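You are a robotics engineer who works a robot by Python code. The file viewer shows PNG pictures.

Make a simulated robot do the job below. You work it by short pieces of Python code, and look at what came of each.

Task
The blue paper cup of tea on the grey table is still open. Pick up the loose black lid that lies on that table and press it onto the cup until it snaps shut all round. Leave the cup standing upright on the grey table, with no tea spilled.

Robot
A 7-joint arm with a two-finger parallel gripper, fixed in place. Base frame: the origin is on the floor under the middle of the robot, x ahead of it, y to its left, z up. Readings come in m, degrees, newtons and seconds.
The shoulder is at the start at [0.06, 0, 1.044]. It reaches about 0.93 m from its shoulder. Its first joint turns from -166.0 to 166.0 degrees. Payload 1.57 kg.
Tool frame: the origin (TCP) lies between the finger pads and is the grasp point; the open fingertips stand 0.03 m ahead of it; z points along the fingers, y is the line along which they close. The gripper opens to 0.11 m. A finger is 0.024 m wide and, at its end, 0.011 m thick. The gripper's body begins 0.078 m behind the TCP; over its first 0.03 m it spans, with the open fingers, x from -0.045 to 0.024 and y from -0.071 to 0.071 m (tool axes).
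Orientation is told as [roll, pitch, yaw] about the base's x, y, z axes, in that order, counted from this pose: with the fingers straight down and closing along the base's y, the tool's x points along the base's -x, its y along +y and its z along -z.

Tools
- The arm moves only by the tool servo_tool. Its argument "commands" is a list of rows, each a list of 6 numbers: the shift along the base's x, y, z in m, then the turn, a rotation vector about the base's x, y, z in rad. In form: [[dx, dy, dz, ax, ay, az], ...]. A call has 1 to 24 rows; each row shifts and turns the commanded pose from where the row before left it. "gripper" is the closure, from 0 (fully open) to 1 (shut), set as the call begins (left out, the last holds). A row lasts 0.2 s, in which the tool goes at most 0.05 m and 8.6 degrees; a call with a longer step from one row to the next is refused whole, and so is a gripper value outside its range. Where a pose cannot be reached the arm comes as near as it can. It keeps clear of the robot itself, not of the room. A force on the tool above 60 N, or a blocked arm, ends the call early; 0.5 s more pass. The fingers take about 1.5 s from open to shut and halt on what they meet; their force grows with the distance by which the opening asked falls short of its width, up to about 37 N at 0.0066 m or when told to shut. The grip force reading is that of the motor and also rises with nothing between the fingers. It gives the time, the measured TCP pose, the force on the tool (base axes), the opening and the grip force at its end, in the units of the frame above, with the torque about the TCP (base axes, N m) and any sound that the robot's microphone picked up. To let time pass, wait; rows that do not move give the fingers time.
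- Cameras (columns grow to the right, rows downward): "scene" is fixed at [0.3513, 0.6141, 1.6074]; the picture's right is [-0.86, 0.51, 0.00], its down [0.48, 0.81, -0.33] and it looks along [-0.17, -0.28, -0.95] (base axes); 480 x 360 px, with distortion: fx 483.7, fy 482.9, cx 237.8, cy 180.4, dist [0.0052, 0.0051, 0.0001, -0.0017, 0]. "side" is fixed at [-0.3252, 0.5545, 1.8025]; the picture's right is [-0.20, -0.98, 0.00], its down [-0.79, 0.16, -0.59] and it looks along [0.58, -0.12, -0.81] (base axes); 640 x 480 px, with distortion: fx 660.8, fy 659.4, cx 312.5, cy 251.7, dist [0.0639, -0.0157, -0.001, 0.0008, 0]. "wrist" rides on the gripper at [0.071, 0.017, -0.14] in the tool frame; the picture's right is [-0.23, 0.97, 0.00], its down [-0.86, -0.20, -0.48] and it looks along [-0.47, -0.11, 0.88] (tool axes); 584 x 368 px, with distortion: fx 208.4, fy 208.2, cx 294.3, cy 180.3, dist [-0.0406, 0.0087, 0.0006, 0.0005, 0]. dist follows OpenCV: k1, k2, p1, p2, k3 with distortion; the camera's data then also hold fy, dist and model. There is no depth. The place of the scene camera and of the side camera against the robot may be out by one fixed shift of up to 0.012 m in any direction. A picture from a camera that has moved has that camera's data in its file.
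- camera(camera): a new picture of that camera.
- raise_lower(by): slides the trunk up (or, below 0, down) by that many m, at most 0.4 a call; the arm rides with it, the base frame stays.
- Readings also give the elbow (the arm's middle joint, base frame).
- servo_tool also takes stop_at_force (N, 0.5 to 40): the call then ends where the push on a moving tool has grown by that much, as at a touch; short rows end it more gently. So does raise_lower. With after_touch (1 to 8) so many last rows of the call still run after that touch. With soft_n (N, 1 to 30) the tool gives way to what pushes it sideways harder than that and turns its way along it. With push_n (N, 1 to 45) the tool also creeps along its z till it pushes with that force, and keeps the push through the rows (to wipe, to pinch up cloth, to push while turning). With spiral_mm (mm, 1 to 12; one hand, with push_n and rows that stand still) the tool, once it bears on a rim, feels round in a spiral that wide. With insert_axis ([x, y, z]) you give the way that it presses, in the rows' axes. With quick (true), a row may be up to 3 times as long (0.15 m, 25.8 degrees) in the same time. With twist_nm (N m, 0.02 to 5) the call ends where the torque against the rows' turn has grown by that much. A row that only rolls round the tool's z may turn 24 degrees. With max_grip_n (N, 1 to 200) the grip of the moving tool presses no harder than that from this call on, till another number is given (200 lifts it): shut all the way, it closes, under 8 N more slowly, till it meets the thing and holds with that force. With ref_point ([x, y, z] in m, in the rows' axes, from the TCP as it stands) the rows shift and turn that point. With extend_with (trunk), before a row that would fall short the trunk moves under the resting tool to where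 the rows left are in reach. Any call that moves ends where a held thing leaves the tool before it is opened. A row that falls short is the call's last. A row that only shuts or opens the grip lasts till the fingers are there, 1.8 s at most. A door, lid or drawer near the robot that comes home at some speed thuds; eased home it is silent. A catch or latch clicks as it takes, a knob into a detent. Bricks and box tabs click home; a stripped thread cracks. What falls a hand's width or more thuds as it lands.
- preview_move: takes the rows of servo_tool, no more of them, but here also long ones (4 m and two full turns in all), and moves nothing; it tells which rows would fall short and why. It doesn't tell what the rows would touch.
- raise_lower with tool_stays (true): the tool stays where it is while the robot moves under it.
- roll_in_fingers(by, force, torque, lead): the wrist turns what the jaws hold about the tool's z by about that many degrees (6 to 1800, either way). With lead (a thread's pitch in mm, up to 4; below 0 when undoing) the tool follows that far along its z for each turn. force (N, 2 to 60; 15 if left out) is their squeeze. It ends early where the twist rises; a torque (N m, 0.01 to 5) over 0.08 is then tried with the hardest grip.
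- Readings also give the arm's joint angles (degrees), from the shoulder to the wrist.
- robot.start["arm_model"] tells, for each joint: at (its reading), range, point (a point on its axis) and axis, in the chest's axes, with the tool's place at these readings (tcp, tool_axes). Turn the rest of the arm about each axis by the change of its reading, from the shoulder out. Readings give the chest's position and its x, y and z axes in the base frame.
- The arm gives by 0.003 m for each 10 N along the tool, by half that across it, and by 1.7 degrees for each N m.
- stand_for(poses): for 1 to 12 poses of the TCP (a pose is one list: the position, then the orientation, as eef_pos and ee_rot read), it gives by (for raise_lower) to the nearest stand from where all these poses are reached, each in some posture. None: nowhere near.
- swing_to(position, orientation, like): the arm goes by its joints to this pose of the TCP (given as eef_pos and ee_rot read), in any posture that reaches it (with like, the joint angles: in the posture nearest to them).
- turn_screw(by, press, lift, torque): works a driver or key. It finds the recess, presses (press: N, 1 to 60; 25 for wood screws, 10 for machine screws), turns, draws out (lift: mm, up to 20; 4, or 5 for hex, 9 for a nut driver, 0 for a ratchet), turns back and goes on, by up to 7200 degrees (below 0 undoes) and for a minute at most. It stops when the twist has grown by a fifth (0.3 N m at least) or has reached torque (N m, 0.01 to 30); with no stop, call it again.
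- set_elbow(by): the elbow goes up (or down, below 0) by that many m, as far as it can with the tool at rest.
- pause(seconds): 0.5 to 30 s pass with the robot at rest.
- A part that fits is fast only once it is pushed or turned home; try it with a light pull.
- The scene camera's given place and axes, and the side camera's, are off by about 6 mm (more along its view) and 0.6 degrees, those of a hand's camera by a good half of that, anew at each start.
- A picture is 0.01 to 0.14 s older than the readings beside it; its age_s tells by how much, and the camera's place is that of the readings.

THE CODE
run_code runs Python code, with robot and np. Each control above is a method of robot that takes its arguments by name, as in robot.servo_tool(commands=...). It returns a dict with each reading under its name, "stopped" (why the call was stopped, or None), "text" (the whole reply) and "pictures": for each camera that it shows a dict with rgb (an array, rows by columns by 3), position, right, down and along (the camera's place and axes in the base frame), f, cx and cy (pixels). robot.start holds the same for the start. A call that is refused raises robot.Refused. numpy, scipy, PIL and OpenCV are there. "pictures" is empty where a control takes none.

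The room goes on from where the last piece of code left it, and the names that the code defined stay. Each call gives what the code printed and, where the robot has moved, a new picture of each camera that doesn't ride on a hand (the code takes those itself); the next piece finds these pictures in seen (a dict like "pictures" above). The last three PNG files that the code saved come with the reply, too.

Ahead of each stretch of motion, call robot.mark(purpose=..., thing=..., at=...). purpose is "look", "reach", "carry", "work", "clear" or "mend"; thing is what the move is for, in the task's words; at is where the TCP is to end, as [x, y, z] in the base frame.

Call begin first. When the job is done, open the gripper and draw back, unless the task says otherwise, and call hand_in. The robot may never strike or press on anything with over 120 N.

Request:
begin()

```text
The code runs in /workdir/runs/start0.
t: 0.0
eef_pos: [0.226, 0.3095, 1.0263]
ee_rot: [0.1, -0.1, 0.0]
force: [-0.5, 0.8, -0.4]
torque: [0.03, -0.03, -0.02]
finger_gap: 0.1098
grasp_force: 0.1
joint angles: [-61.6, -19.1, 19.8, 107.1, 0.0, 72.2, 61.5]
elbow: [0.0527, -0.0093, 1.3469]
trunk travel left (down, up): [-0.451, 0.139]
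chest position: [-0.0, -0.0005, 1.0443]
chest axes: [[1.0, 0.0004, 0.0], [-0.0004, 1.0, -0.0001], [0.0, 0.0001, 1.0]]
at 0 s; pictures: scene, side
```

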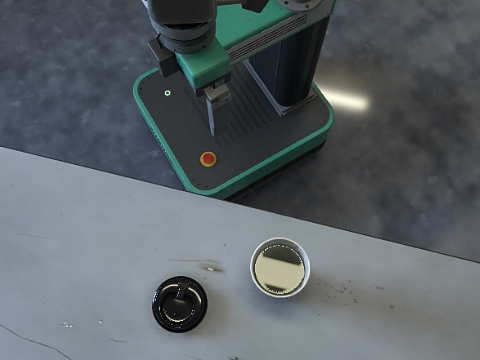

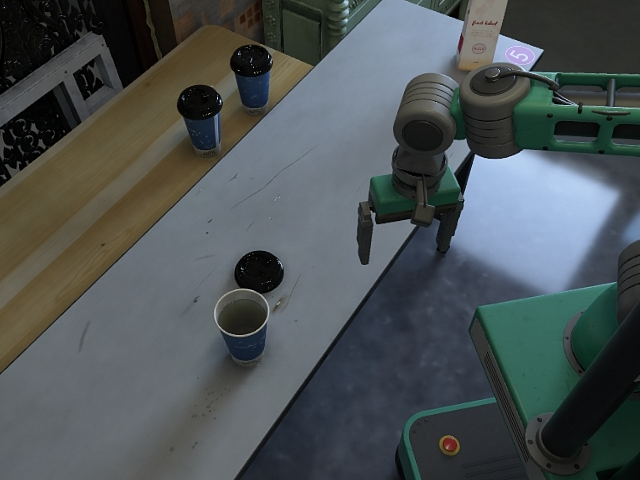

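```python
import cv2
from PIL import Image
print(robot.start.keys())
print(robot.start['arm_model'])
P=robot.start['pictures']
for k,v in P.items():
    print(k,{a:b for a,b in v.items() if a!='rgb'})
def crop(pic,x0,y0,x1,y1,s,name,gamma=1.0):
    im=pic['rgb'][y0:y1,x0:x1]
    if gamma!=1: im=(255*(im/255.)**gamma).astype(np.uint8)
    im=cv2.resize(im,None,fx=s,fy=s,interpolation=cv2.INTER_CUBIC)
    Image.fromarray(im).save(name)
crop(P['scene'],130,215,330,355,6,'a.png',0.7)
crop(P['side'],190,235,310,380,7,'b.png',0.7)
w=robot.camera(camera='wrist')
print(w['text'])
W0=w['pictures']['wrist']
print({a:b for a,b in W0.items() if a!='rgb'})
crop(W0,0,0,584,368,2,'c.png')
```

```text
dict_keys(['stopped', 'text', 't', 'eef_pos', 'ee_rot', 'force', 'torque', 'finger_gap', 'grasp_force', 'joint angles', 'elbow', 'trunk travel left (down, up)', 'chest position', 'chest axes', 'pictures', 'arm_model'])
{'at': [-61.56, -19.09, 19.81, 107.12, 0.0, 72.16, 61.54], 'range': [[-164.0, 164.0], [-84.0, 118.0], [-26.0, 95.0], [2.0, 147.0], [-84.0, 84.0], [-115.0, 115.0], [-172.0, 172.0]], 'point': [[0.06, -0.0001, -0.164], [0.06, -0.0001, 0.0001], [0.0357, -0.0451, 0.1479], [0.0543, -0.0108, 0.3038], [0.1925, 0.2444, 0.2494], [0.2275, 0.3091, 0.2257], [0.2275, 0.3091, 0.1557]], 'axis': [[0.0, 0.0001, -1.0], [-0.8794, 0.4762, 0.0001], [-0.8794, 0.4762, 0.0001], [-0.8794, 0.4762, 0.0001], [-0.1459, -0.2694, -0.9519], [-0.8794, 0.4761, 0.0001], [0.0, 0.0001, -1.0]], 'slides': [False, False, False, False, False, False, False], 'tcp': [0.2275, 0.3091, -0.0173], 'tool_axes': [[-1.0, -0.0004, 0.0], [-0.0004, 1.0, 0.0001], [0.0, 0.0001, -1.0]]}
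scene {'position': array([0.3513, 0.6141, 1.6074]), 'right': array([-0.8601,  0.5102,  0.    ]), 'down': array([ 0.4822,  0.8128, -0.3268]), 'along': array([-0.1667, -0.2811, -0.9451]), 'f': 483.7, 'cx': 237.8, 'cy': 180.4, 'fy': 482.9, 'dist': array([ 0.0052,  0.0051,  0.0001, -0.0017,  0.    ]), 'model': 'radial', 'age_s': 0.135}
wrist {'position': array([0.1564, 0.3256, 1.1669]), 'right': array([2.265e-01, 9.740e-01, 2.000e-04]), 'down': array([ 0.8549, -0.199 ,  0.4791]), 'along': array([ 0.4668, -0.1083, -0.8778]), 'f': 208.4, 'cx': 294.3, 'cy': 180.3, 'fy': 208.2, 'dist': array([-0.0406,  0.0087,  0.0006,  0.0005,  0.    ]), 'model': 'radial', 'age_s': 0.133}
side {'position': array([-0.3252,  0.5545,  1.8025]), 'right': array([-0.1997, -0.9799,  0.    ]), 'down': array([-0.7907,  0.1611, -0.5906]), 'along': array([ 0.5787, -0.1179, -0.807 ]), 'f': 660.8, 'cx': 312.5, 'cy': 251.7, 'fy': 659.4, 'dist': array([ 0.0639, -0.0157, -0.001 ,  0.0008,  0.    ]), 'model': 'radial', 'age_s': 0.134}
taken
{'position': array([0.1564, 0.3256, 1.1669]), 'right': array([2.265e-01, 9.740e-01, 2.000e-04]), 'down': array([ 0.8549, -0.199 ,  0.4791]), 'along': array([ 0.4668, -0.1083, -0.8778]), 'f': 208.4, 'cx': 294.3, 'cy': 180.3, 'fy': 208.2, 'dist': array([-0.0406,  0.0087,  0.0006,  0.0005,  0.    ]), 'model': 'radial', 'age_s': 0.133}
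at 0 s; pictures: a.png, b.png, c.png
```

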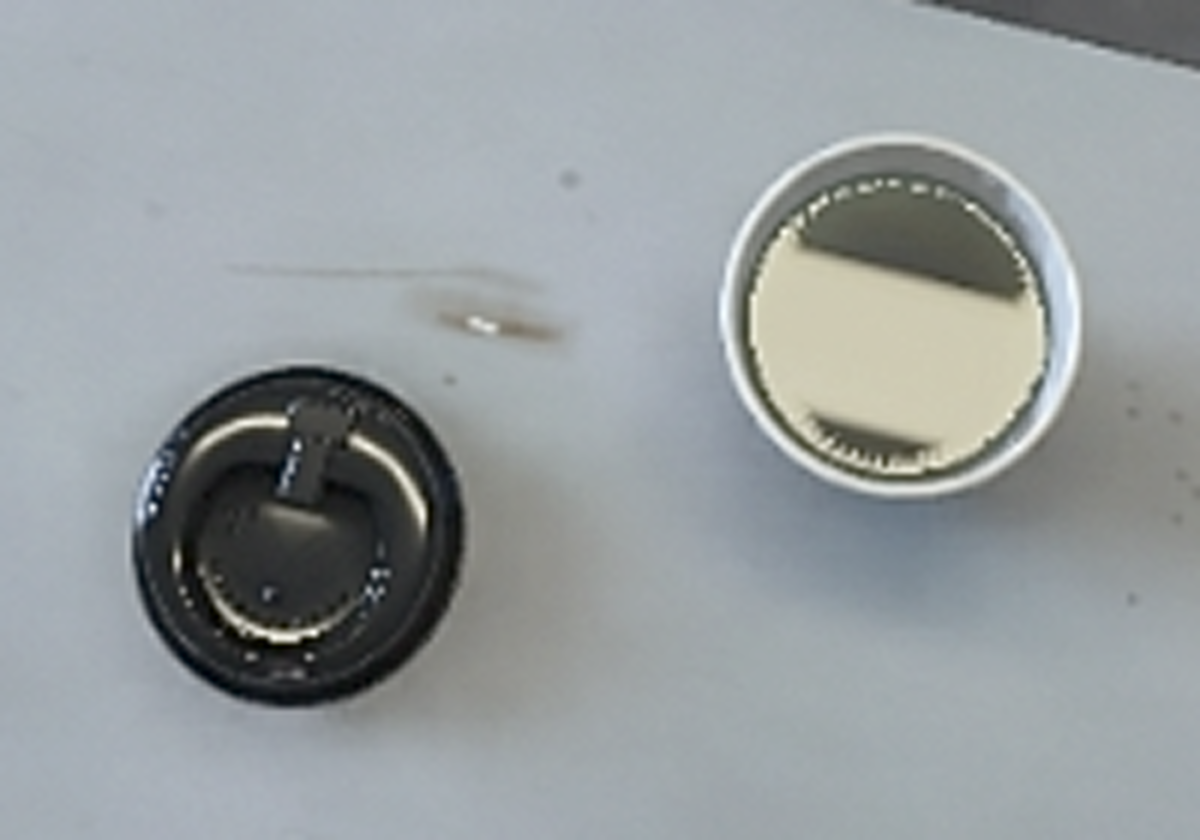

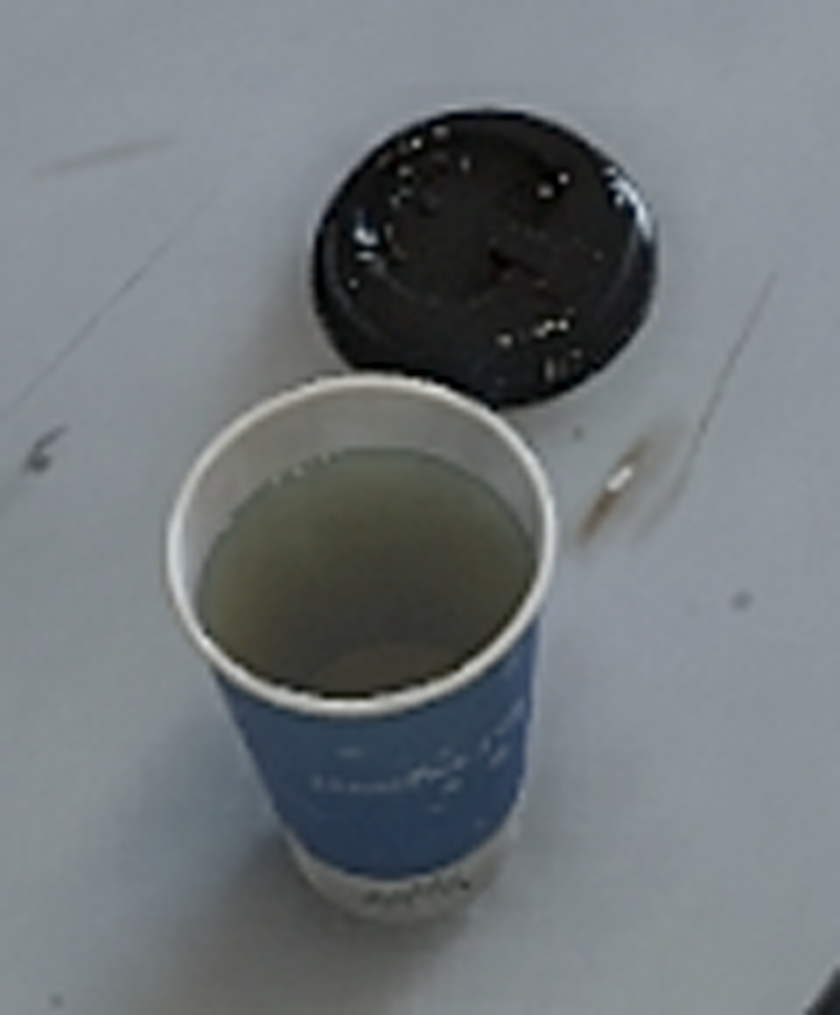

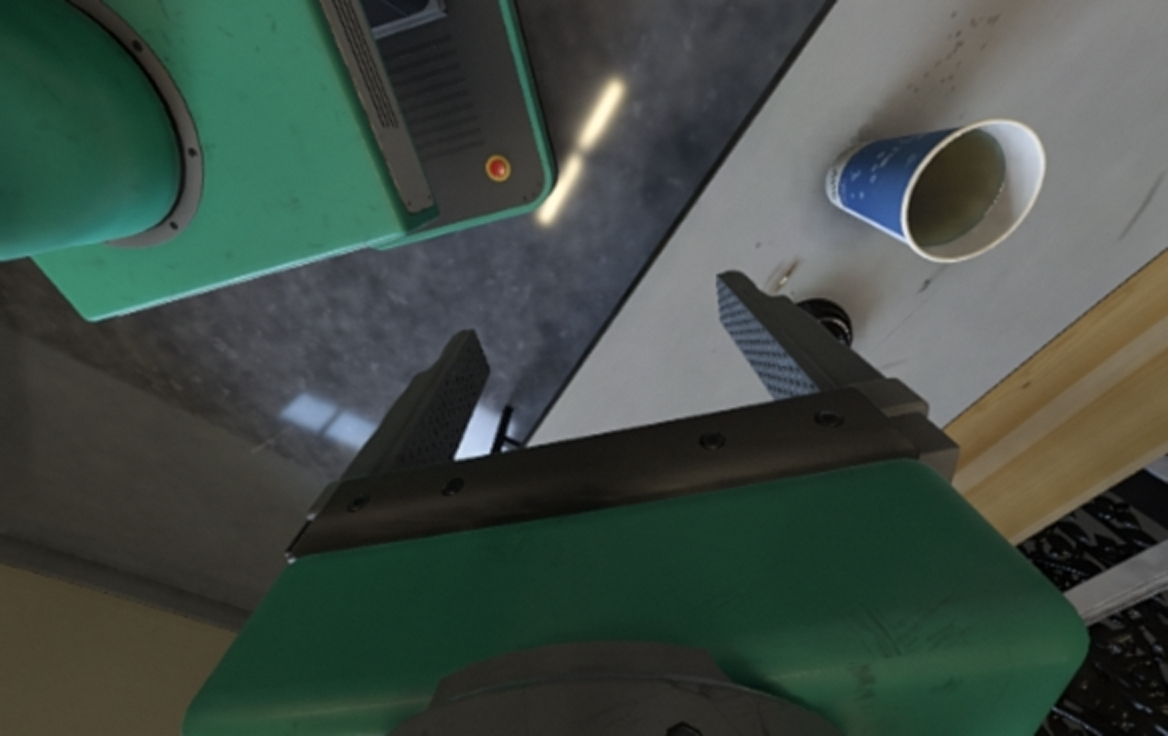

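```python
from scipy.optimize import least_squares
from scipy.ndimage import map_coordinates
from scipy.spatial.transform import Rotation as Rot
def KD(p): return np.array([[p['f'],0,p['cx']],[0,p['fy'],p['cy']],[0,0,1.]]),np.array(p['dist'],float)
def RM(p): return np.array([p['right'],p['down'],p['along']],float)
def ray(p,uv):
    K,D=KD(p); uv=np.array(uv,float).reshape(-1,1,2)
    n=cv2.undistortPointsIter(uv,K,D,None,None,(3,100,1e-10)).reshape(-1,2)
    d=np.c_[n,np.ones(len(n))]@RM(p)
    return d/np.linalg.norm(d,axis=1)[:,None]
def proj(p,X):
    K,D=KD(p); X=np.array(X,float).reshape(-1,3)
    c=(X-p['position'])@RM(p).T
    return cv2.projectPoints(c,np.zeros(3),np.zeros(3),K,D)[0].reshape(-1,2)
def onz(p,uv,z):
    d=ray(p,uv); t=(z-p['position'][2])/d[:,2]
    return p['position']+d*t[:,None]
def tri(obs):
    A=np.zeros((3,3));b=np.zeros(3)
    for p,uv in obs:
        d=ray(p,uv)[0];M=np.eye(3)-np.outer(d,d);A+=M;b+=M@p['position']
    X=np.linalg.solve(A,b)
    return X,[np.round(proj(p,X)[0]-uv,1) for p,uv in obs]
S,D_=P['scene'],P['side']
def c2(x,y,x0,y0,s): return np.array([(x+.5)/s-.5+x0,(y+.5)/s-.5+y0])
print('rim',tri([(S,c2(901,314,130,215,6)),(D_,c2(362,543,190,235,7))]))
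print('rim3',tri([(S,c2(901,314,130,215,6)),(D_,c2(362,543,190,235,7)),(W0,c2(972,192,0,0,2))]))
print('lid',tri([(S,c2(299,536,130,215,6)),(D_,c2(485,258,190,235,7))]))
print('spot',tri([(S,c2(484,323,130,215,6)),(D_,c2(620,478,190,235,7))]))
print('spot2',tri([(S,c2(569,180,130,215,6)),(D_,c2(741,600,190,235,7))]))
print('spot2 3',tri([(S,c2(569,180,130,215,6)),(D_,c2(741,600,190,235,7)),(W0,c2(758,244,0,0,2))]))
print('spot3',tri([(S,c2(450,380,130,215,6)),(D_,c2(578,433,190,235,7))]))
crop(W0,350,40,540,200,6,'c.png',0.8)
crop(D_,165,35,285,165,8,'b.png',0.6)
```

```text
rim (array([0.23899577, 0.55268335, 0.88316398]), [array([1.8, 2.4]), array([ 2.6, -0.8])])
rim3 (array([0.23818964, 0.55383977, 0.88961345]), [array([3.1, 2.1]), array([ 1.6, -2.4]), array([-2.4, -0.3])])
lid (array([0.40032743, 0.50729293, 0.75671565]), [array([1.6, 2.2]), array([ 2.3, -0.8])])
spot (array([0.32507417, 0.48202495, 0.75387607]), [array([1.9, 2.5]), array([ 2.8, -1.1])])
spot2 (array([0.28241087, 0.45761686, 0.75295049]), [array([1.8, 2.3]), array([ 2.7, -1.1])])
spot2 3 (array([0.28129736, 0.46038201, 0.7616338 ]), [array([3. , 2.4]), array([ 1.2, -2.7]), array([-2. , -0.4])])
spot3 (array([0.34175262, 0.4908905 , 0.75294854]), [array([1.8, 2.4]), array([ 2.6, -1. ])])
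at 0 s; pictures: c.png, b.png
```

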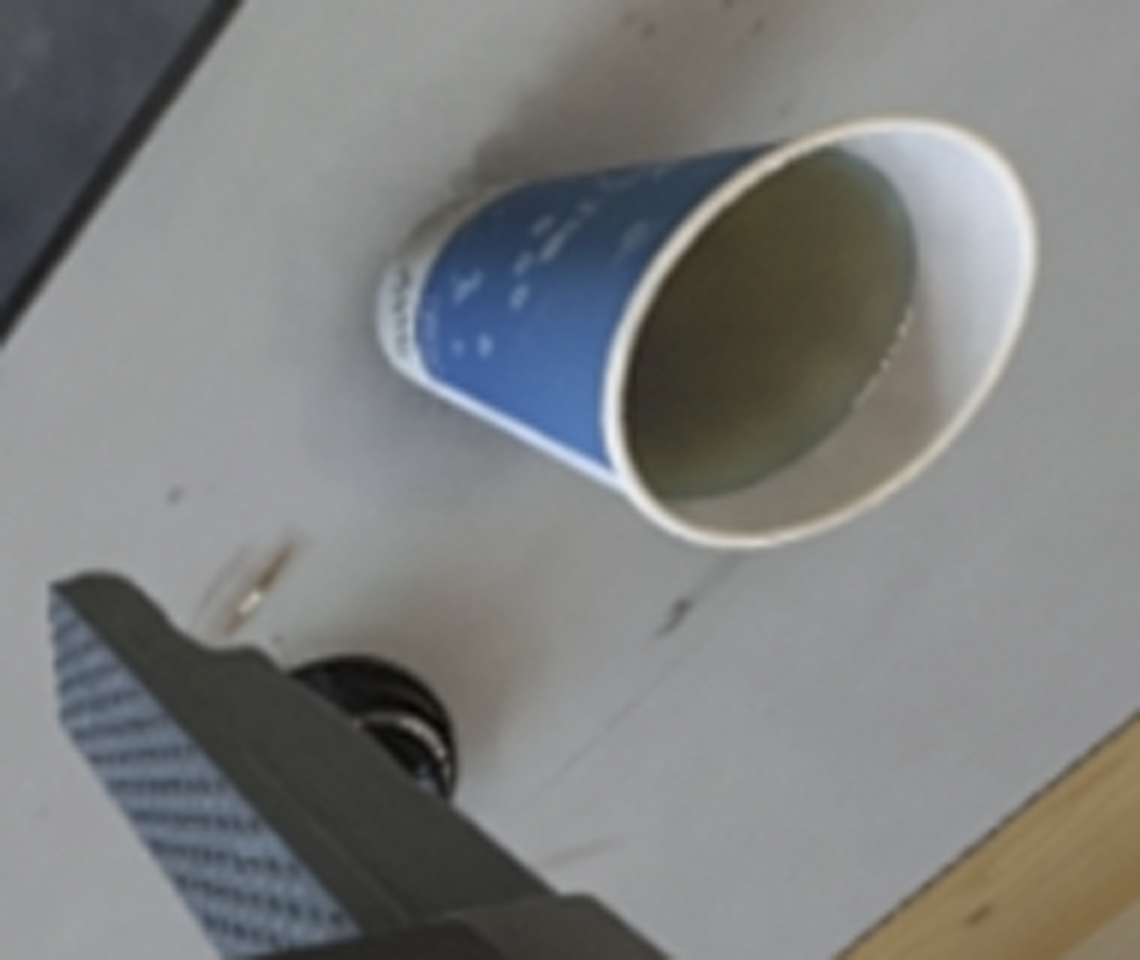

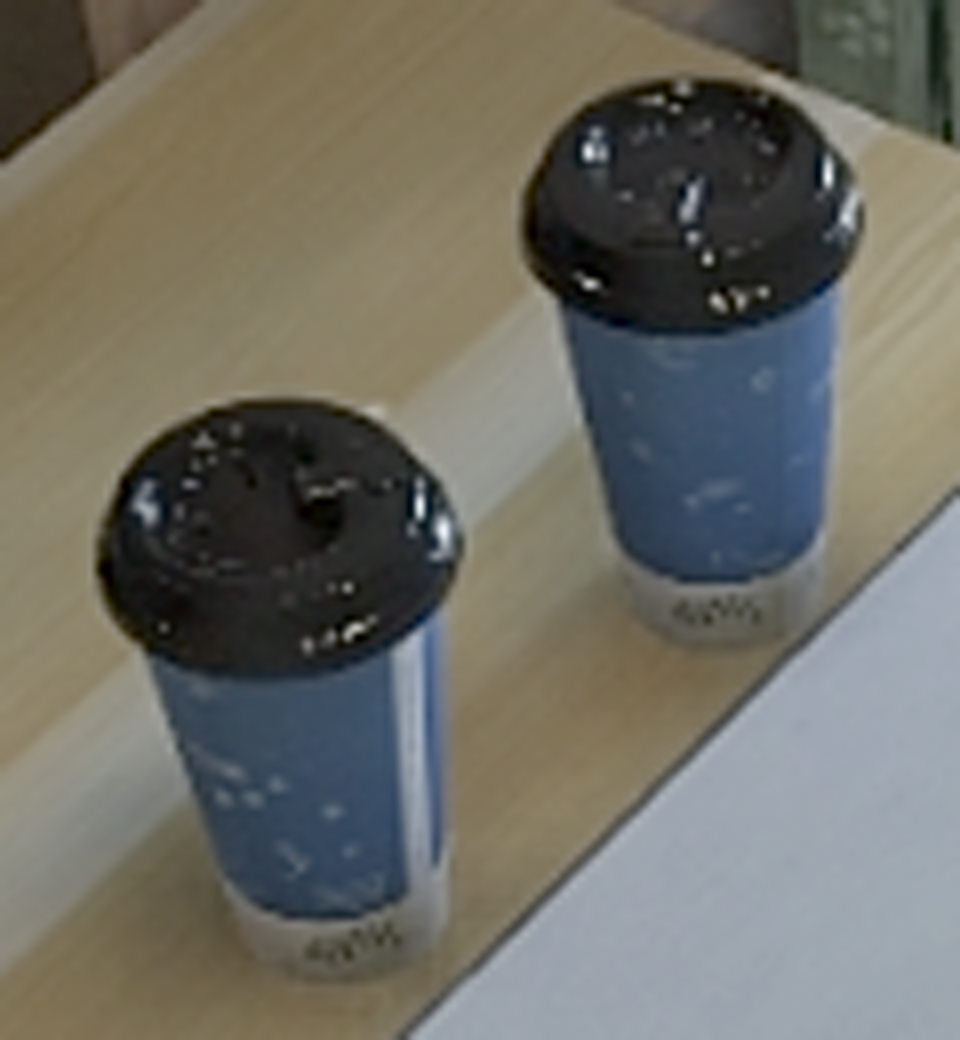

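```python
def gray(p): return p['rgb'].astype(float).mean(2)
def circ(c,r,n=120,a0=0,a1=2*np.pi):
    a=np.linspace(a0,a1,n,endpoint=False)
    return np.c_[c[0]+r*np.cos(a),c[1]+r*np.sin(a),np.full(n,c[2])]
def trace(p,uv,mode,w=3,closed=True):
    g=gray(p); t=np.gradient(uv,axis=0); nn=np.c_[t[:,1],-t[:,0]]; nn/=np.linalg.norm(nn,axis=1)[:,None]
    if np.mean(np.sum(nn*(uv-uv.mean(0)),1))<0: nn=-nn
    s=np.arange(-w,w+.01,.05); out=[]
    for q,n in zip(uv,nn):
        pts=q+s[:,None]*n; v=map_coordinates(g,[pts[:,1],pts[:,0]],order=3,mode='nearest') if False else cv2.remap(g.astype(np.float32),pts[None,:,0].astype(np.float32),pts[None,:,1].astype(np.float32),cv2.INTER_CUBIC)[0]
        from scipy.ndimage import gaussian_filter1d as gf
        if mode=='ridge': i=np.argmax(gf(v,6))
        elif mode=='up': i=np.argmax(gf(v,8,order=1))
        else: i=np.argmin(gf(v,8,order=1))
        out.append(pts[i])
    return np.array(out)
def fitc(X):
    f=lambda a:np.hypot(X[:,0]-a[0],X[:,1]-a[1])-a[2]
    r=least_squares(f,[*X[:,:2].mean(0),.04],loss='cauchy',f_scale=.0004)
    return r.x,np.median(abs(r.fun))
def ell(pts,n=120):
    (cx,cy),(a,b),th=cv2.fitEllipse(np.array(pts,np.float32)); th=np.radians(th);t=np.linspace(0,2*np.pi,n,endpoint=False)
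    return np.c_[cx+a/2*np.cos(t)*np.cos(th)-b/2*np.sin(t)*np.sin(th),cy+a/2*np.cos(t)*np.sin(th)+b/2*np.sin(t)*np.cos(th)]
rimS=trace(S,ell([c2(x,y,130,215,6) for x,y in [(725,314),(900,137),(1075,314),(900,490),(775,190),(1025,440)]]),'ridge',1.5)
rimD=trace(D_,ell([c2(x,y,190,235,7) for x,y in [(175,555),(370,380),(549,530),(345,708),(235,430),(490,655)]]),'ridge',2)
rimW=trace(W0,ell([c2(x,y,350,40,6) for x,y in [(612,410),(900,123),(1030,250),(745,542),(715,205),(915,470)]]),'ridge',2)
for z in (.875,.885,.895):
    for p,r in ((S,rimS),(D_,rimD),(W0,rimW)):
        print(z,fitc(onz(p,r,z)))
lidS=trace(S,ell([c2(x,y,130,215,6) for x,y in [(133,540),(300,366),(465,530),(295,707),(180,420),(415,655)]]),'up',2)
for z in (.755,.765): print(z,fitc(onz(S,lidS,z)))
rimSo=trace(S,ell(rimS),'down',2); print('outer',fitc(onz(S,rimSo,.885)))
rimWo=trace(W0,ell(rimW),'down',3); print('outer',fitc(onz(W0,rimWo,.885)))
crop(D_,225,240,295,305,14,'b.png',0.45)
crop(S,145,270,215,340,14,'a.png',0.45)
crop(D_,330,130,490,280,6,'c.png',0.6)
```

```text
0.875 (array([0.23802403, 0.54663453, 0.044058  ]), np.float64(0.00013651075222514963))
0.875 (array([0.24434185, 0.5570214 , 0.04393039]), np.float64(0.00015413077698592237))
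0.875 (array([0.24603007, 0.56846345, 0.04425803]), np.float64(0.00021198490848279433))
0.885 (array([0.23957106, 0.54755538, 0.04345612]), np.float64(0.00013453035886871328))
0.885 (array([0.23820121, 0.55699417, 0.04345672]), np.float64(0.00015250650231195262))
0.885 (array([0.24296025, 0.56014439, 0.04274207]), np.float64(0.00020554031436754647))
0.895 (array([0.24111809, 0.54847624, 0.04285424]), np.float64(0.00013255263738400427))
0.895 (array([0.23206057, 0.55696694, 0.04298304]), np.float64(0.00015088282008440465))
0.895 (array([0.23989037, 0.55182527, 0.04122607]), np.float64(0.00019904903632510587))
0.755 (array([0.40100476, 0.50179179, 0.04736771]), np.float64(0.00014274449634899336))
0.765 (array([0.40042132, 0.50310963, 0.04681199]), np.float64(0.00014073587754380099))
outer (array([0.23954338, 0.54769781, 0.04471535]), np.float64(0.00011466784208821745))
outer (array([0.24291943, 0.56033067, 0.04433342]), np.float64(0.0003721256266223348))
at 0 s; pictures: b.png, a.png, c.png
```

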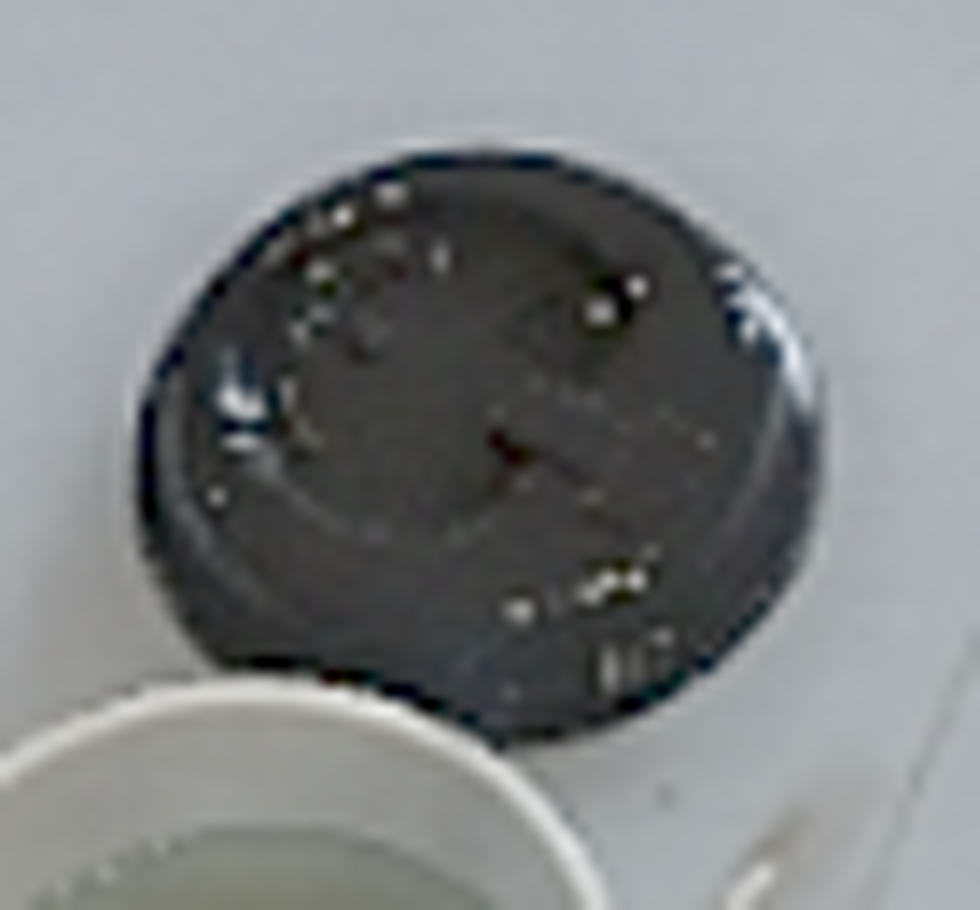

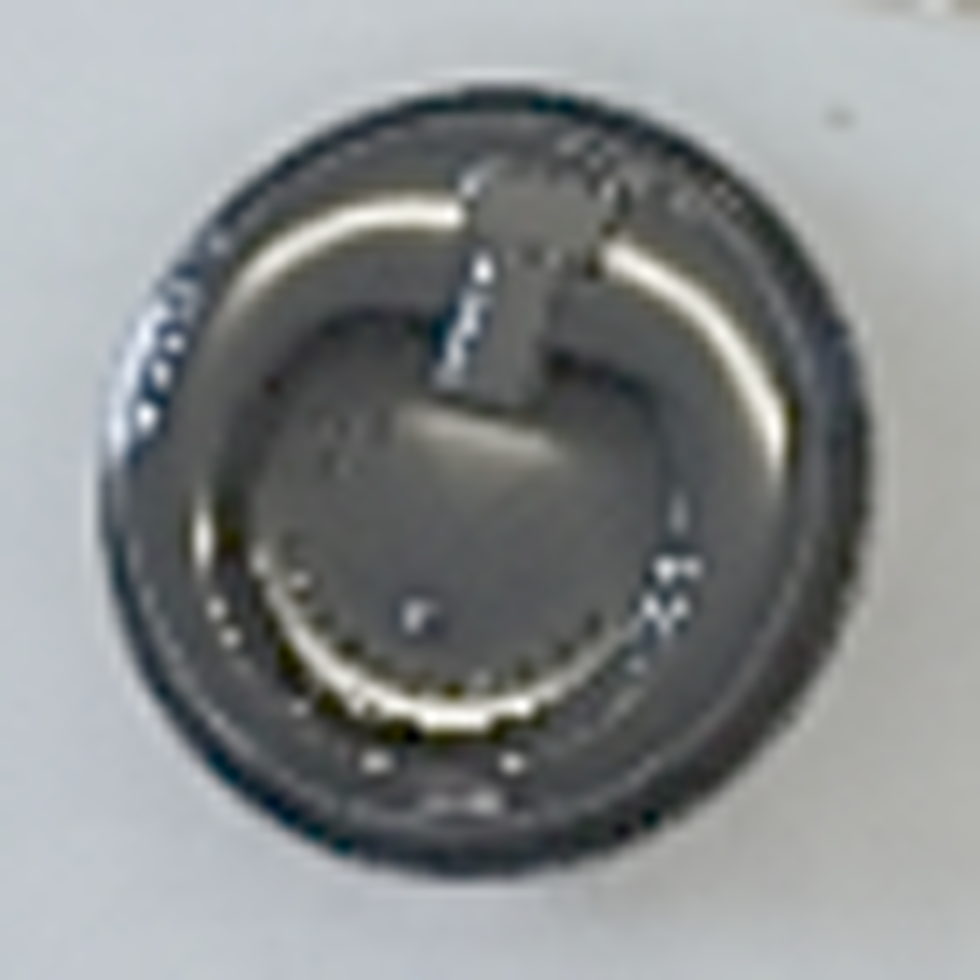

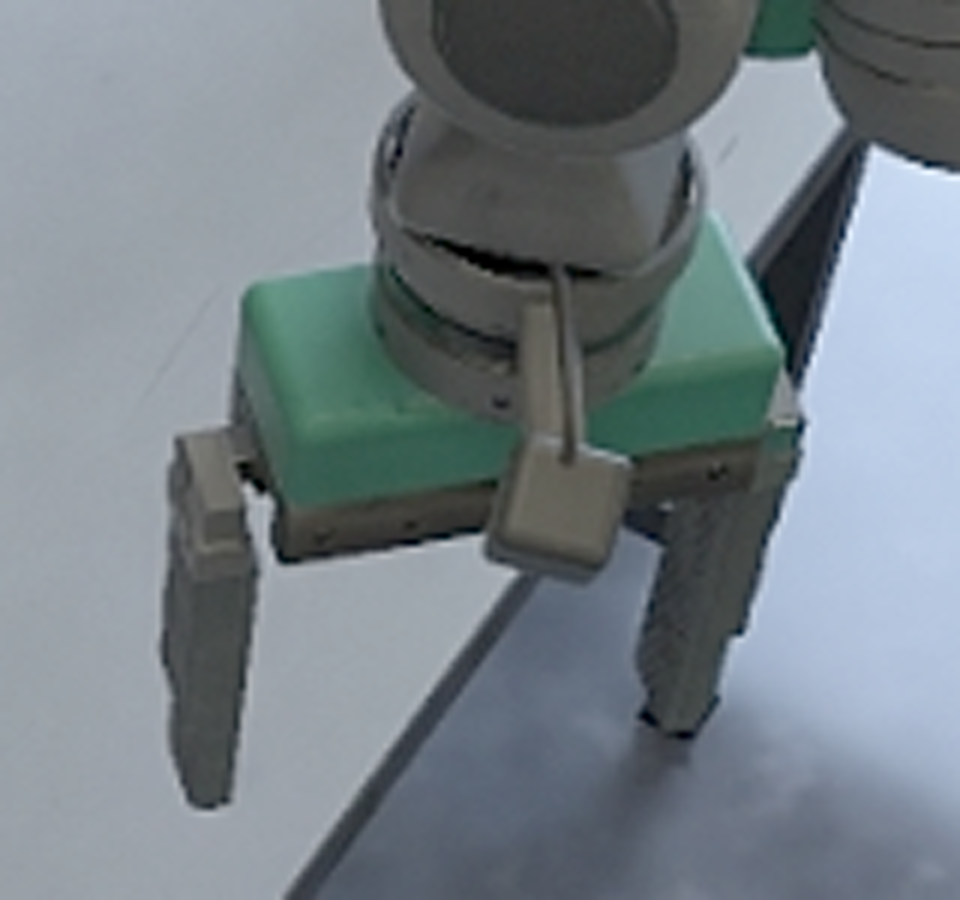

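```python
R0=np.diag([-1.,1,-1])
def Rof(rot): return Rot.from_euler('xyz',rot,degrees=True)
last=robot.start
def show(r):
    print({k:r[k] for k in ('t','eef_pos','ee_rot','force','torque','finger_gap','grasp_force','stopped')}); 
    for l in r['text'].split('\n'):
        if not l.split(':')[0] in ('t','eef_pos','ee_rot','force','torque','finger_gap','grasp_force','elbow','chest position','chest axes','trunk travel left (down, up)'): print('  ',l)
def rows_to(pos,rot=None,n=8,frm=None):
    frm=frm or last
    d=np.array(pos)-np.array(frm['eef_pos'])
    a=np.zeros(3) if rot is None else (Rof(rot)*Rof(frm['ee_rot']).inv()).as_rotvec()
    s=np.linspace(0,1,n+1); s=3*s**2-2*s**3
    return [[float(x) for x in np.r_[d,a]*k] for k in np.diff(s)]
rows=rows_to([0.400,0.507,0.865],[0,0,48],12)
print(robot.preview_move(commands=rows+[[0,0,-0.08,0,0,0],[0,0,0.17,0,0,0],[-0.16,0.046,0,0,0,0],[0,0,-0.05,0,0,0]])['text'])
robot.mark(purpose='reach',thing='black lid',at=[0.400,0.507,0.79])
last=robot.servo_tool(commands=rows,gripper=0); show(last)
print(last['pictures'].keys())
W1=robot.camera(camera='wrist')['pictures']['wrist']; r1=last
crop(W1,0,0,584,368,2,'c.png',0.8)
```

```text
every row is in reach
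{'t': 2.9, 'eef_pos': [0.3994, 0.5076, 0.8649], 'ee_rot': [-0.1, 0.1, 48.0], 'force': [-0.2, 0.0, 0.7], 'torque': [0.0, 0.01, 0.01], 'finger_gap': 0.1098, 'grasp_force': 0.1, 'stopped': None}
   joint angles: [-56.2, 41.5, 15.9, 55.1, 0.0, 67.7, 8.1]
   joints allow a turn about the tool's z of: [160.0, -180.0]
dict_keys([])
at 3 s; pictures: scene, side, c.png
```

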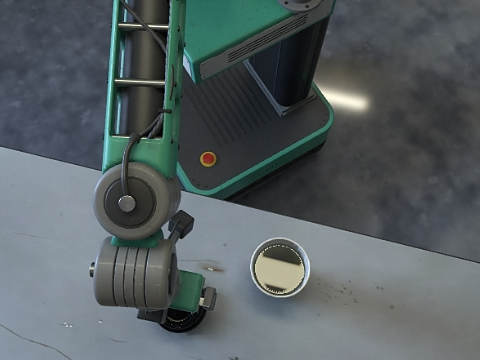

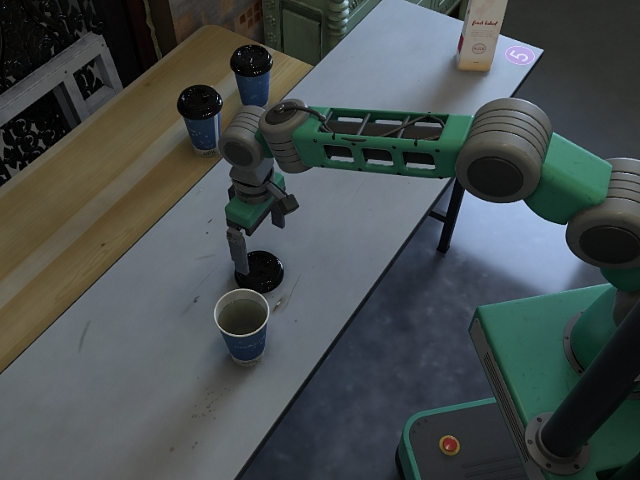

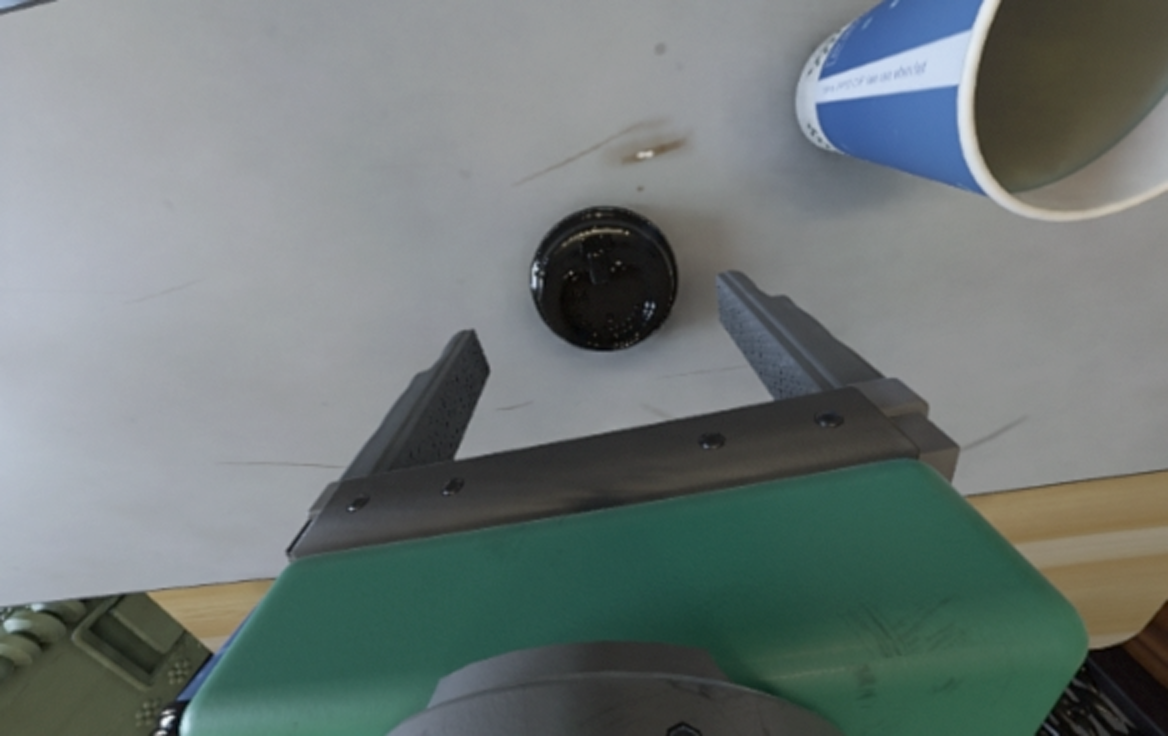

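```python
S1,D1=seen['scene'],seen['side']
def blob(p,uv,r=3,sign=-1):
    g=gray(p); x,y=int(round(uv[0])),int(round(uv[1]))
    a=g[y-r:y+r+1,x-r:x+r+1]; yy,xx=np.mgrid[y-r:y+r+1,x-r:x+r+1]
    f=lambda q:(q[0]+q[5]*(xx-x)+q[6]*(yy-y)+q[1]*np.exp(-((xx-q[2])**2+(yy-q[3])**2)/(2*q[4]**2))-a).ravel()
    return least_squares(f,[np.median(a),sign*20,uv[0],uv[1],1,0,0]).x[2:4]
sp2={'S':blob(S,c2(569,180,130,215,6)),'D':blob(D_,c2(741,600,190,235,7)),'W0':blob(W0,c2(175,494,350,40,6)),'W1':blob(W1,c2(660,48,0,0,2),5)}
sp3={'S':blob(S,c2(450,380,130,215,6)),'D':blob(D_,c2(578,433,190,235,7)),'W0':c2(278,638,350,40,6),'W1':blob(W1,c2(640,188,0,0,2))}
print(sp2,sp3)
print(tri([(W0,sp2['W0']),(W1,sp2['W1'])]),tri([(W0,sp3['W0']),(W1,sp3['W1'])]))
print(tri([(W0,c2(252,600,350,40,6)),(W1,c2(645,154,0,0,2))]))
lidW1=trace(W1,ell([c2(x,y,0,0,2) for x,y in [(531,280),(604,206),(678,277),(604,351),(552,227),(657,330)]]),'up',3)
for z in (.75,.76,.77): print(z,fitc(onz(W1,lidW1,z)))
from scipy.interpolate import splprep,splev
def spl(pts,n=60):
    t,u=splprep(np.array(pts).T,s=0,k=min(3,len(pts)-1)); return np.array(splev(np.linspace(0,1,n),t)).T
rimW1=trace(W1,spl([c2(x,y,0,0,2) for x,y in [(988,8),(973,50),(965,105),(975,165),(1005,200),(1060,215),(1120,204),(1158,188)]]),'ridge',3)
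for z in (.88,.89,.90): print(z,fitc(onz(W1,rimW1,z)),fitc(onz(W0,rimW,z)))
def Rt(r): return Rof(r['ee_rot']).as_matrix()@R0
def t2b(r,X): return np.array(r['eef_pos'])+np.array(X,float).reshape(-1,3)@Rt(r).T
def b2t(r,X): return (np.array(X,float).reshape(-1,3)-np.array(r['eef_pos']))@Rt(r)
def over(pic,x0,y0,x1,y1,s,name,sets,gamma=.6):
    im=pic['rgb'][y0:y1,x0:x1]; im=(255*(im/255.)**gamma).astype(np.uint8)
    im=cv2.resize(im,None,fx=s,fy=s,interpolation=cv2.INTER_CUBIC)
    cols=[(255,0,0),(0,255,0),(255,255,0),(0,255,255),(255,0,255)]
    for i,uv in enumerate(sets):
        for u,v in uv: cv2.circle(im,(int(round((u-x0+.5)*s-.5)),int(round((v-y0+.5)*s-.5))),2,cols[i%5],-1)
    Image.fromarray(im).save(name)
tips=[[x,y,.03] for x in (-.012,0,.012) for y in (-.0549,.0549,-.0659,.0659)]
over(W1,200,90,410,240,6,'c.png',[proj(W1,t2b(r1,tips))])
crop(W1,257,95,347,185,11,'a.png',0.45)
crop(D1,205,170,315,305,8,'b.png',0.6)
```

```text
{'S': array([224.48731775, 244.42731463]), 'D': array([295.47123817, 320.40238709]), 'W0': array([378.62659735, 122.14183788]), 'W1': array([329.68547076,  24.02449737])} {'S': array([204.5002704 , 277.88409291]), 'D': array([272.18836907, 296.48427915]), 'W0': array([395.91666667, 145.91666667]), 'W1': array([319.61662811,  93.93823158])}
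(array([0.28793777, 0.47091277, 0.74545775]), [array([ 0.7, -0.5]), array([-1.7, -0.1])]) (array([0.34697887, 0.50432785, 0.74652543]), [array([ 0.5, -0.4]), array([-1.1, -0.1])])
(array([0.33093211, 0.49561823, 0.74593706]), [array([ 0.5, -0.4]), array([-1.1, -0.1])])
0.75 (array([0.40419878, 0.52172919, 0.04738088]), np.float64(0.0003115130475972762))
0.76 (array([0.4017343 , 0.51955085, 0.04551698]), np.float64(0.00030153237861938256))
0.77 (array([0.39926972, 0.51737279, 0.04365318]), np.float64(0.00029477624446520856))
0.88 (array([0.24141344, 0.56606617, 0.04391085]), np.float64(5.2475313287052294e-05)) (array([0.24449517, 0.56430393, 0.04350005]), np.float64(0.00020876843439804685))
0.89 (array([0.2493958, 0.5580925, 0.0403983]), np.float64(4.848498079229949e-05)) (array([0.24142532, 0.55598484, 0.04198407]), np.float64(0.00020230064454527727))
0.9 (array([0.25737825, 0.5501189 , 0.03688571]), np.float64(4.4456128452597526e-05)) (array([0.2383554 , 0.54766569, 0.04046806]), np.float64(0.00019578525529893517))
at 3 s; pictures: c.png, a.png, b.png
```

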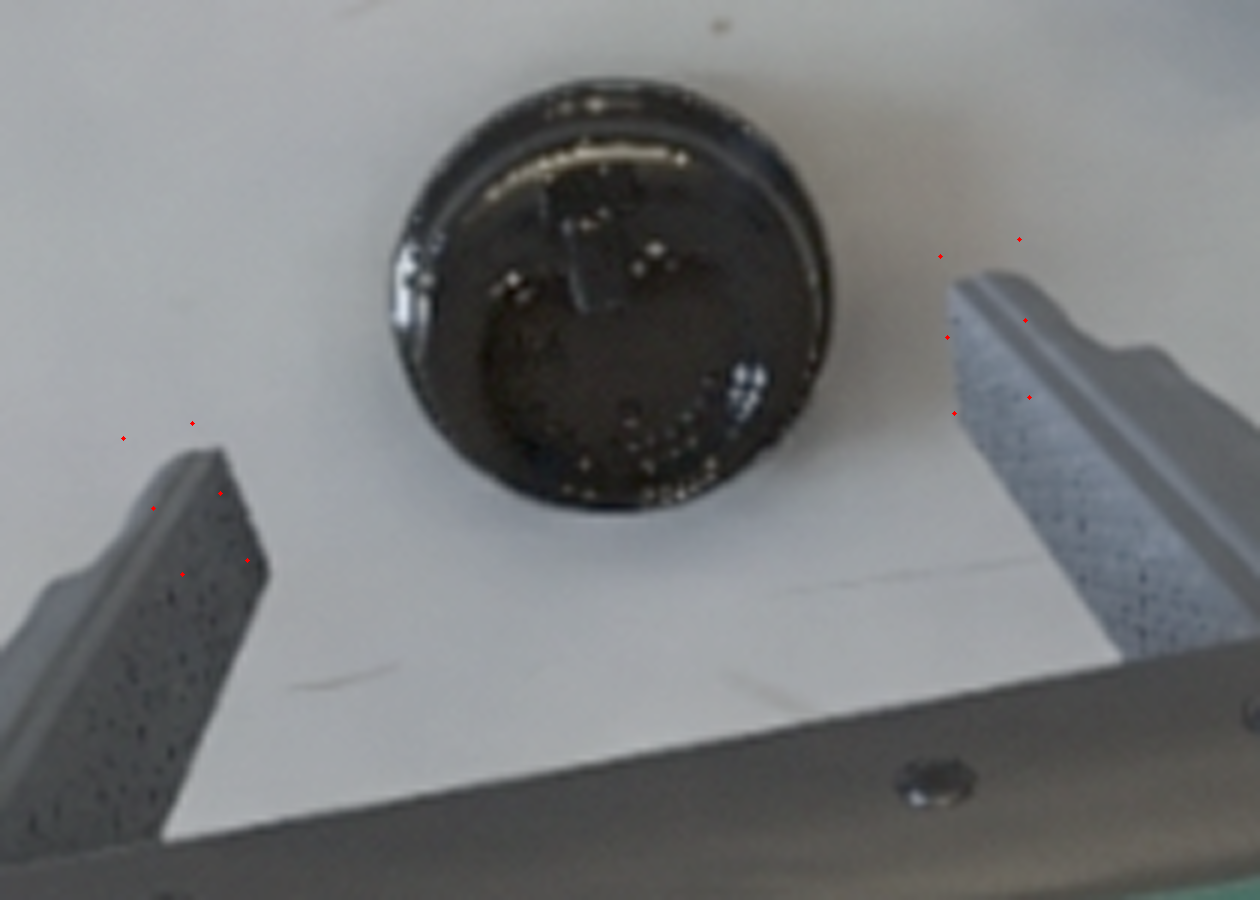

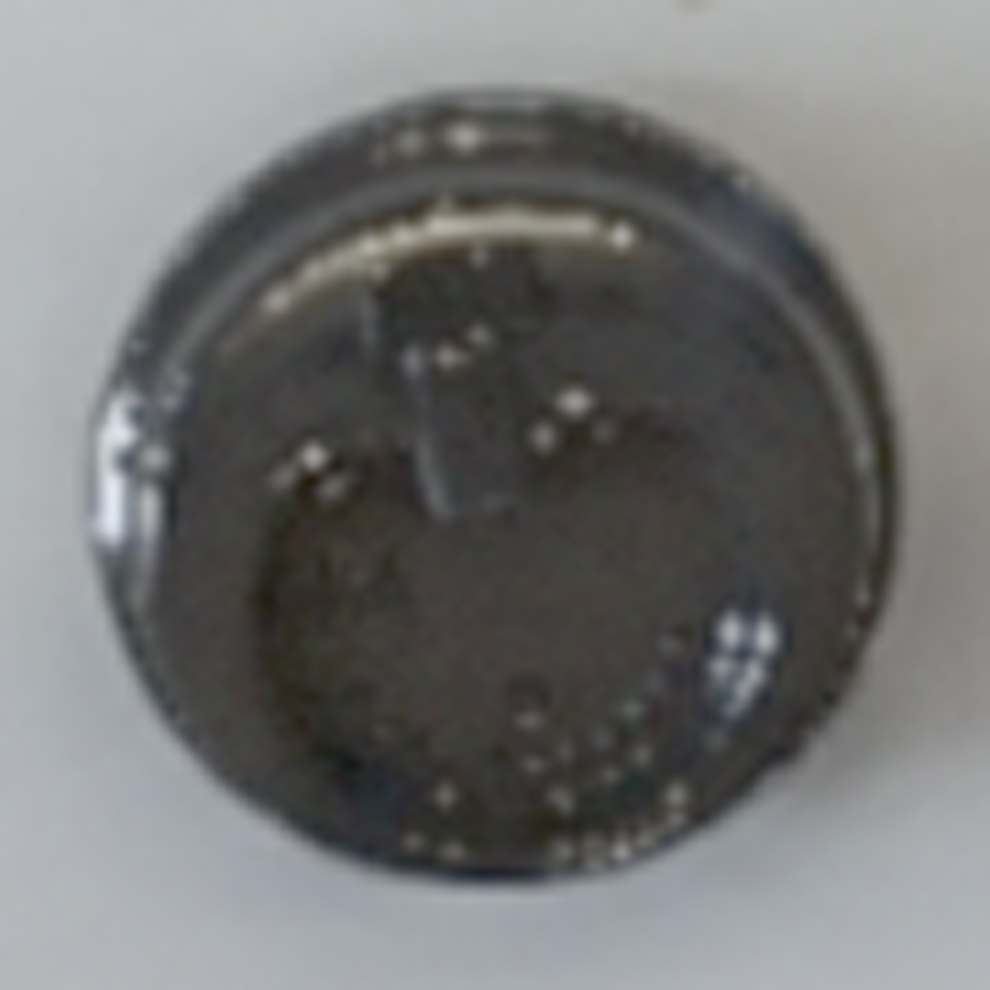

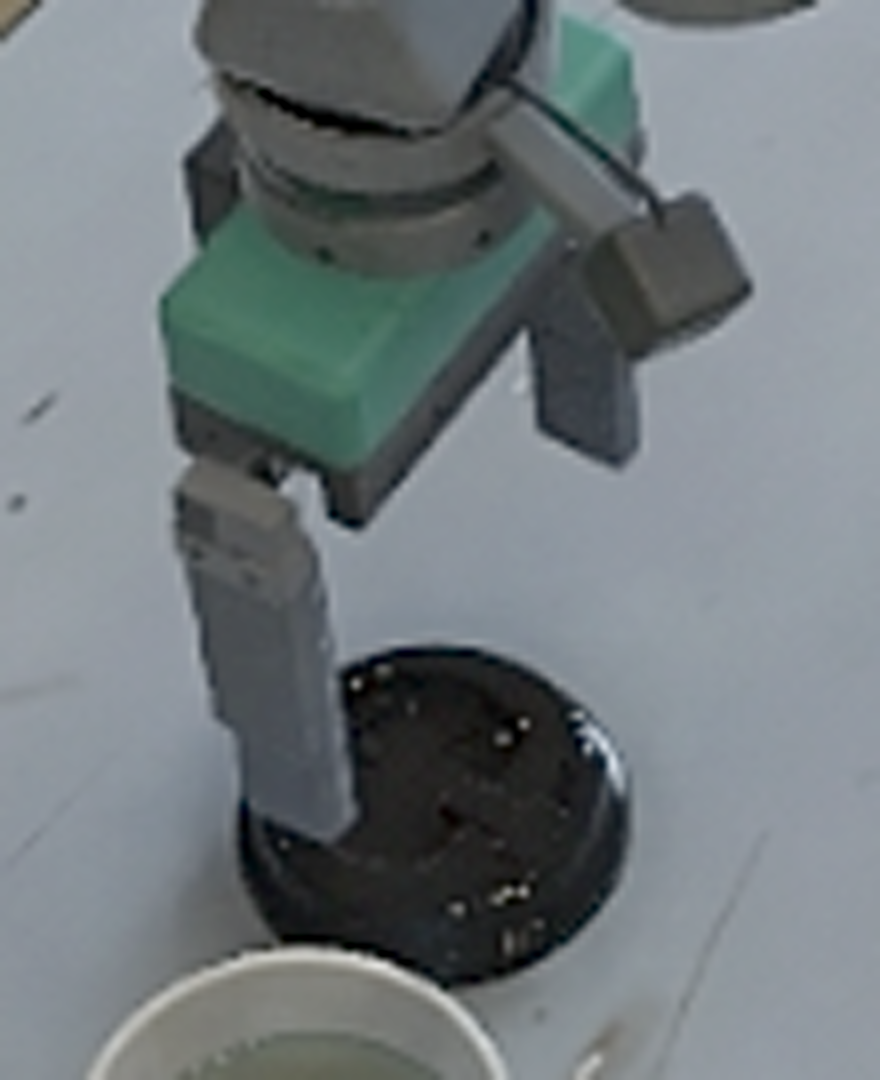

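```python
r0=robot.start
def corr(p,q,r=None):
    p=dict(p)
    if r is None: dR=Rot.from_rotvec(q[3:]).as_matrix(); dt=q[:3]
    else: M=Rt(r); dR=Rot.from_rotvec(M@q[3:]).as_matrix(); dt=M@q[:3]
    p['position']=p['position']+dt
    for k in ('right','down','along'): p[k]=dR@p[k]
    return p
views={'S':(S,None,0),'D':(D_,None,1),'W0':(W0,r0,2),'W1':(W1,r1,2)}
sp1={'S':c2(484,323,130,215,6),'D':c2(620,478,190,235,7),'W0':c2(252,600,350,40,6),'W1':c2(645,154,0,0,2)}
sp4={'D':blob(D_,c2(38,460,190,235,7)),'W0':blob(W0,c2(680,607,350,40,6))}
spots=[sp1,sp2,sp3,sp4]
rims={'S':rimS[::4],'D':rimD[::4],'W0':rimW[::4],'W1':rimW1[::3]}
g=.0549
tipobs=[('W1',r1,1,-g,c2(219,447,200,90,6),.4),('W1',r1,-1,-g,c2(271,572,200,90,6),.4),('W1',r1,1,g,c2(949,287,200,90,6),.4),('W1',r1,-1,g,c2(957,412,200,90,6),.8),
 ('D',r1,-1,-g,c2(537,428,205,170,8),.7),('D',r1,1,-g,c2(622,468,205,170,8),.7),('D',r1,1,g,c2(355,820,205,170,8),1.)]
def BA():
    wn=[k for k in views if k[0]=='W']
    def cams(x):
        C={k:corr(p,x[6*i:6*i+6],r) for k,(p,r,i) in views.items()}
        o=24+2*len(spots)
        for j,k in enumerate(wn): C[k]=corr(C[k],x[o+6*j:o+6*j+6])
        return C
    def f(x):
        C=cams(x); res=[]
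        res+=list(x[0:3]/.008)+list(x[3:6]/.008)+list(x[6:9]/.008)+list(x[9:12]/.008)+list(x[12:15]/.003)+list(x[15:18]/.005)
        zt=x[18]; c=x[19:22]; rr=x[22]; w=x[23]
        res.append((w-.011)/.001)
        for i,sp in enumerate(spots):
            X=[*x[24+2*i:26+2*i],zt]
            for k,uv in sp.items(): res+=list((proj(C[k],X)[0]-uv)/.35)
        for k,uv in rims.items():
            X=onz(C[k],uv,c[2]); res+=list((np.hypot(*(X[:,:2]-c[:2]).T)-rr)/.0006)
        for k,r,sx,y,uv,sg in tipobs:
            res+=list((proj(C[k],t2b(r,[sx*w,y,.03]))[0]-uv)/sg)
        o=24+2*len(spots)
        for j in range(len(wn)): res+=list(x[o+6*j:o+6*j+3]/.0003)+list(x[o+6*j+3:o+6*j+6]/.001)
        return np.array(res)
    x0=np.r_[np.zeros(18),.748,.24,.565,.88,.0435,.011,np.concatenate([onz(views[list(sp)[0]][0],list(sp.values())[0],.75)[0,:2] for sp in spots]),np.zeros(6*len(wn))]
    r=least_squares(f,x0,x_scale=.001); sd=np.sqrt(np.diag(np.linalg.inv(r.jac.T@r.jac)))
    np.set_printoptions(precision=4,suppress=True,linewidth=150)
    print('cost',r.cost,len(r.fun)); print(r.x[:18].reshape(3,6)); print('zt,cup,r,w',r.x[18:24],sd[18:24])
    return r.x,cams(r.x)
xb,C=BA()
for dz in (0,.004,.008):
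    print(dz,fitc(onz(C['W1'],lidW1,xb[18]+dz)),fitc(onz(C['S'],lidS,xb[18]+dz)))
```

```text
cost 17.695050962084164 183
[[-0.0019  0.0064 -0.0012  0.0116 -0.0037  0.0038]
 [ 0.0063  0.0031 -0.0003  0.0042  0.0036 -0.0035]
 [ 0.0039 -0.0011 -0.0031  0.0005  0.0032  0.0046]]
zt,cup,r,w [0.7475 0.2407 0.5621 0.8835 0.0434 0.0109] [0.0012 0.0005 0.0005 0.0008 0.0001 0.0002]
0 (array([0.4034, 0.5181, 0.0483]), np.float64(0.000305449311869755)) (array([0.403 , 0.5177, 0.0476]), np.float64(0.00012152139496428294))
0.004 (array([0.4025, 0.5172, 0.0476]), np.float64(0.00030226775123850386)) (array([0.4027, 0.5182, 0.0474]), np.float64(0.0001209651856164673))
0.008 (array([0.4015, 0.5164, 0.0468]), np.float64(0.00029907394884592237)) (array([0.4025, 0.5187, 0.0472]), np.float64(0.00012040937169282423))
at 3 s; pictures: none, as the robot has not moved
```

```python
robot.mark(purpose='reach',thing='black lid',at=[0.4028,0.5178,0.780])
last=robot.servo_tool(commands=rows_to([0.4028,0.5178,0.800],[0,0,48],6)); show(last)
W2=robot.camera(camera='wrist')['pictures']['wrist']; r2=last
crop(W2,0,0,584,368,2,'c.png',0.8)
W2c=corr(W2,xb[12:18],r2)
over(W2c,220,90,390,230,7,'a.png',[proj(W2c,circ([.4028,.5178,.7475],.0473))],.45)
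```

```text
{'t': 4.6, 'eef_pos': [0.4049, 0.5155, 0.8009], 'ee_rot': [-0.1, 0.1, 48.0], 'force': [-0.1, 0.1, -0.2], 'torque': [0.02, 0.01, 0.05], 'finger_gap': 0.1098, 'grasp_force': 0.1, 'stopped': None}
   joint angles: [-56.3, 48.5, 16.8, 51.8, 0.0, 63.1, 8.3]
   joints allow a turn about the tool's z of: [160.0, -180.0]
at 5 s; pictures: scene, side, c.png, a.png
```

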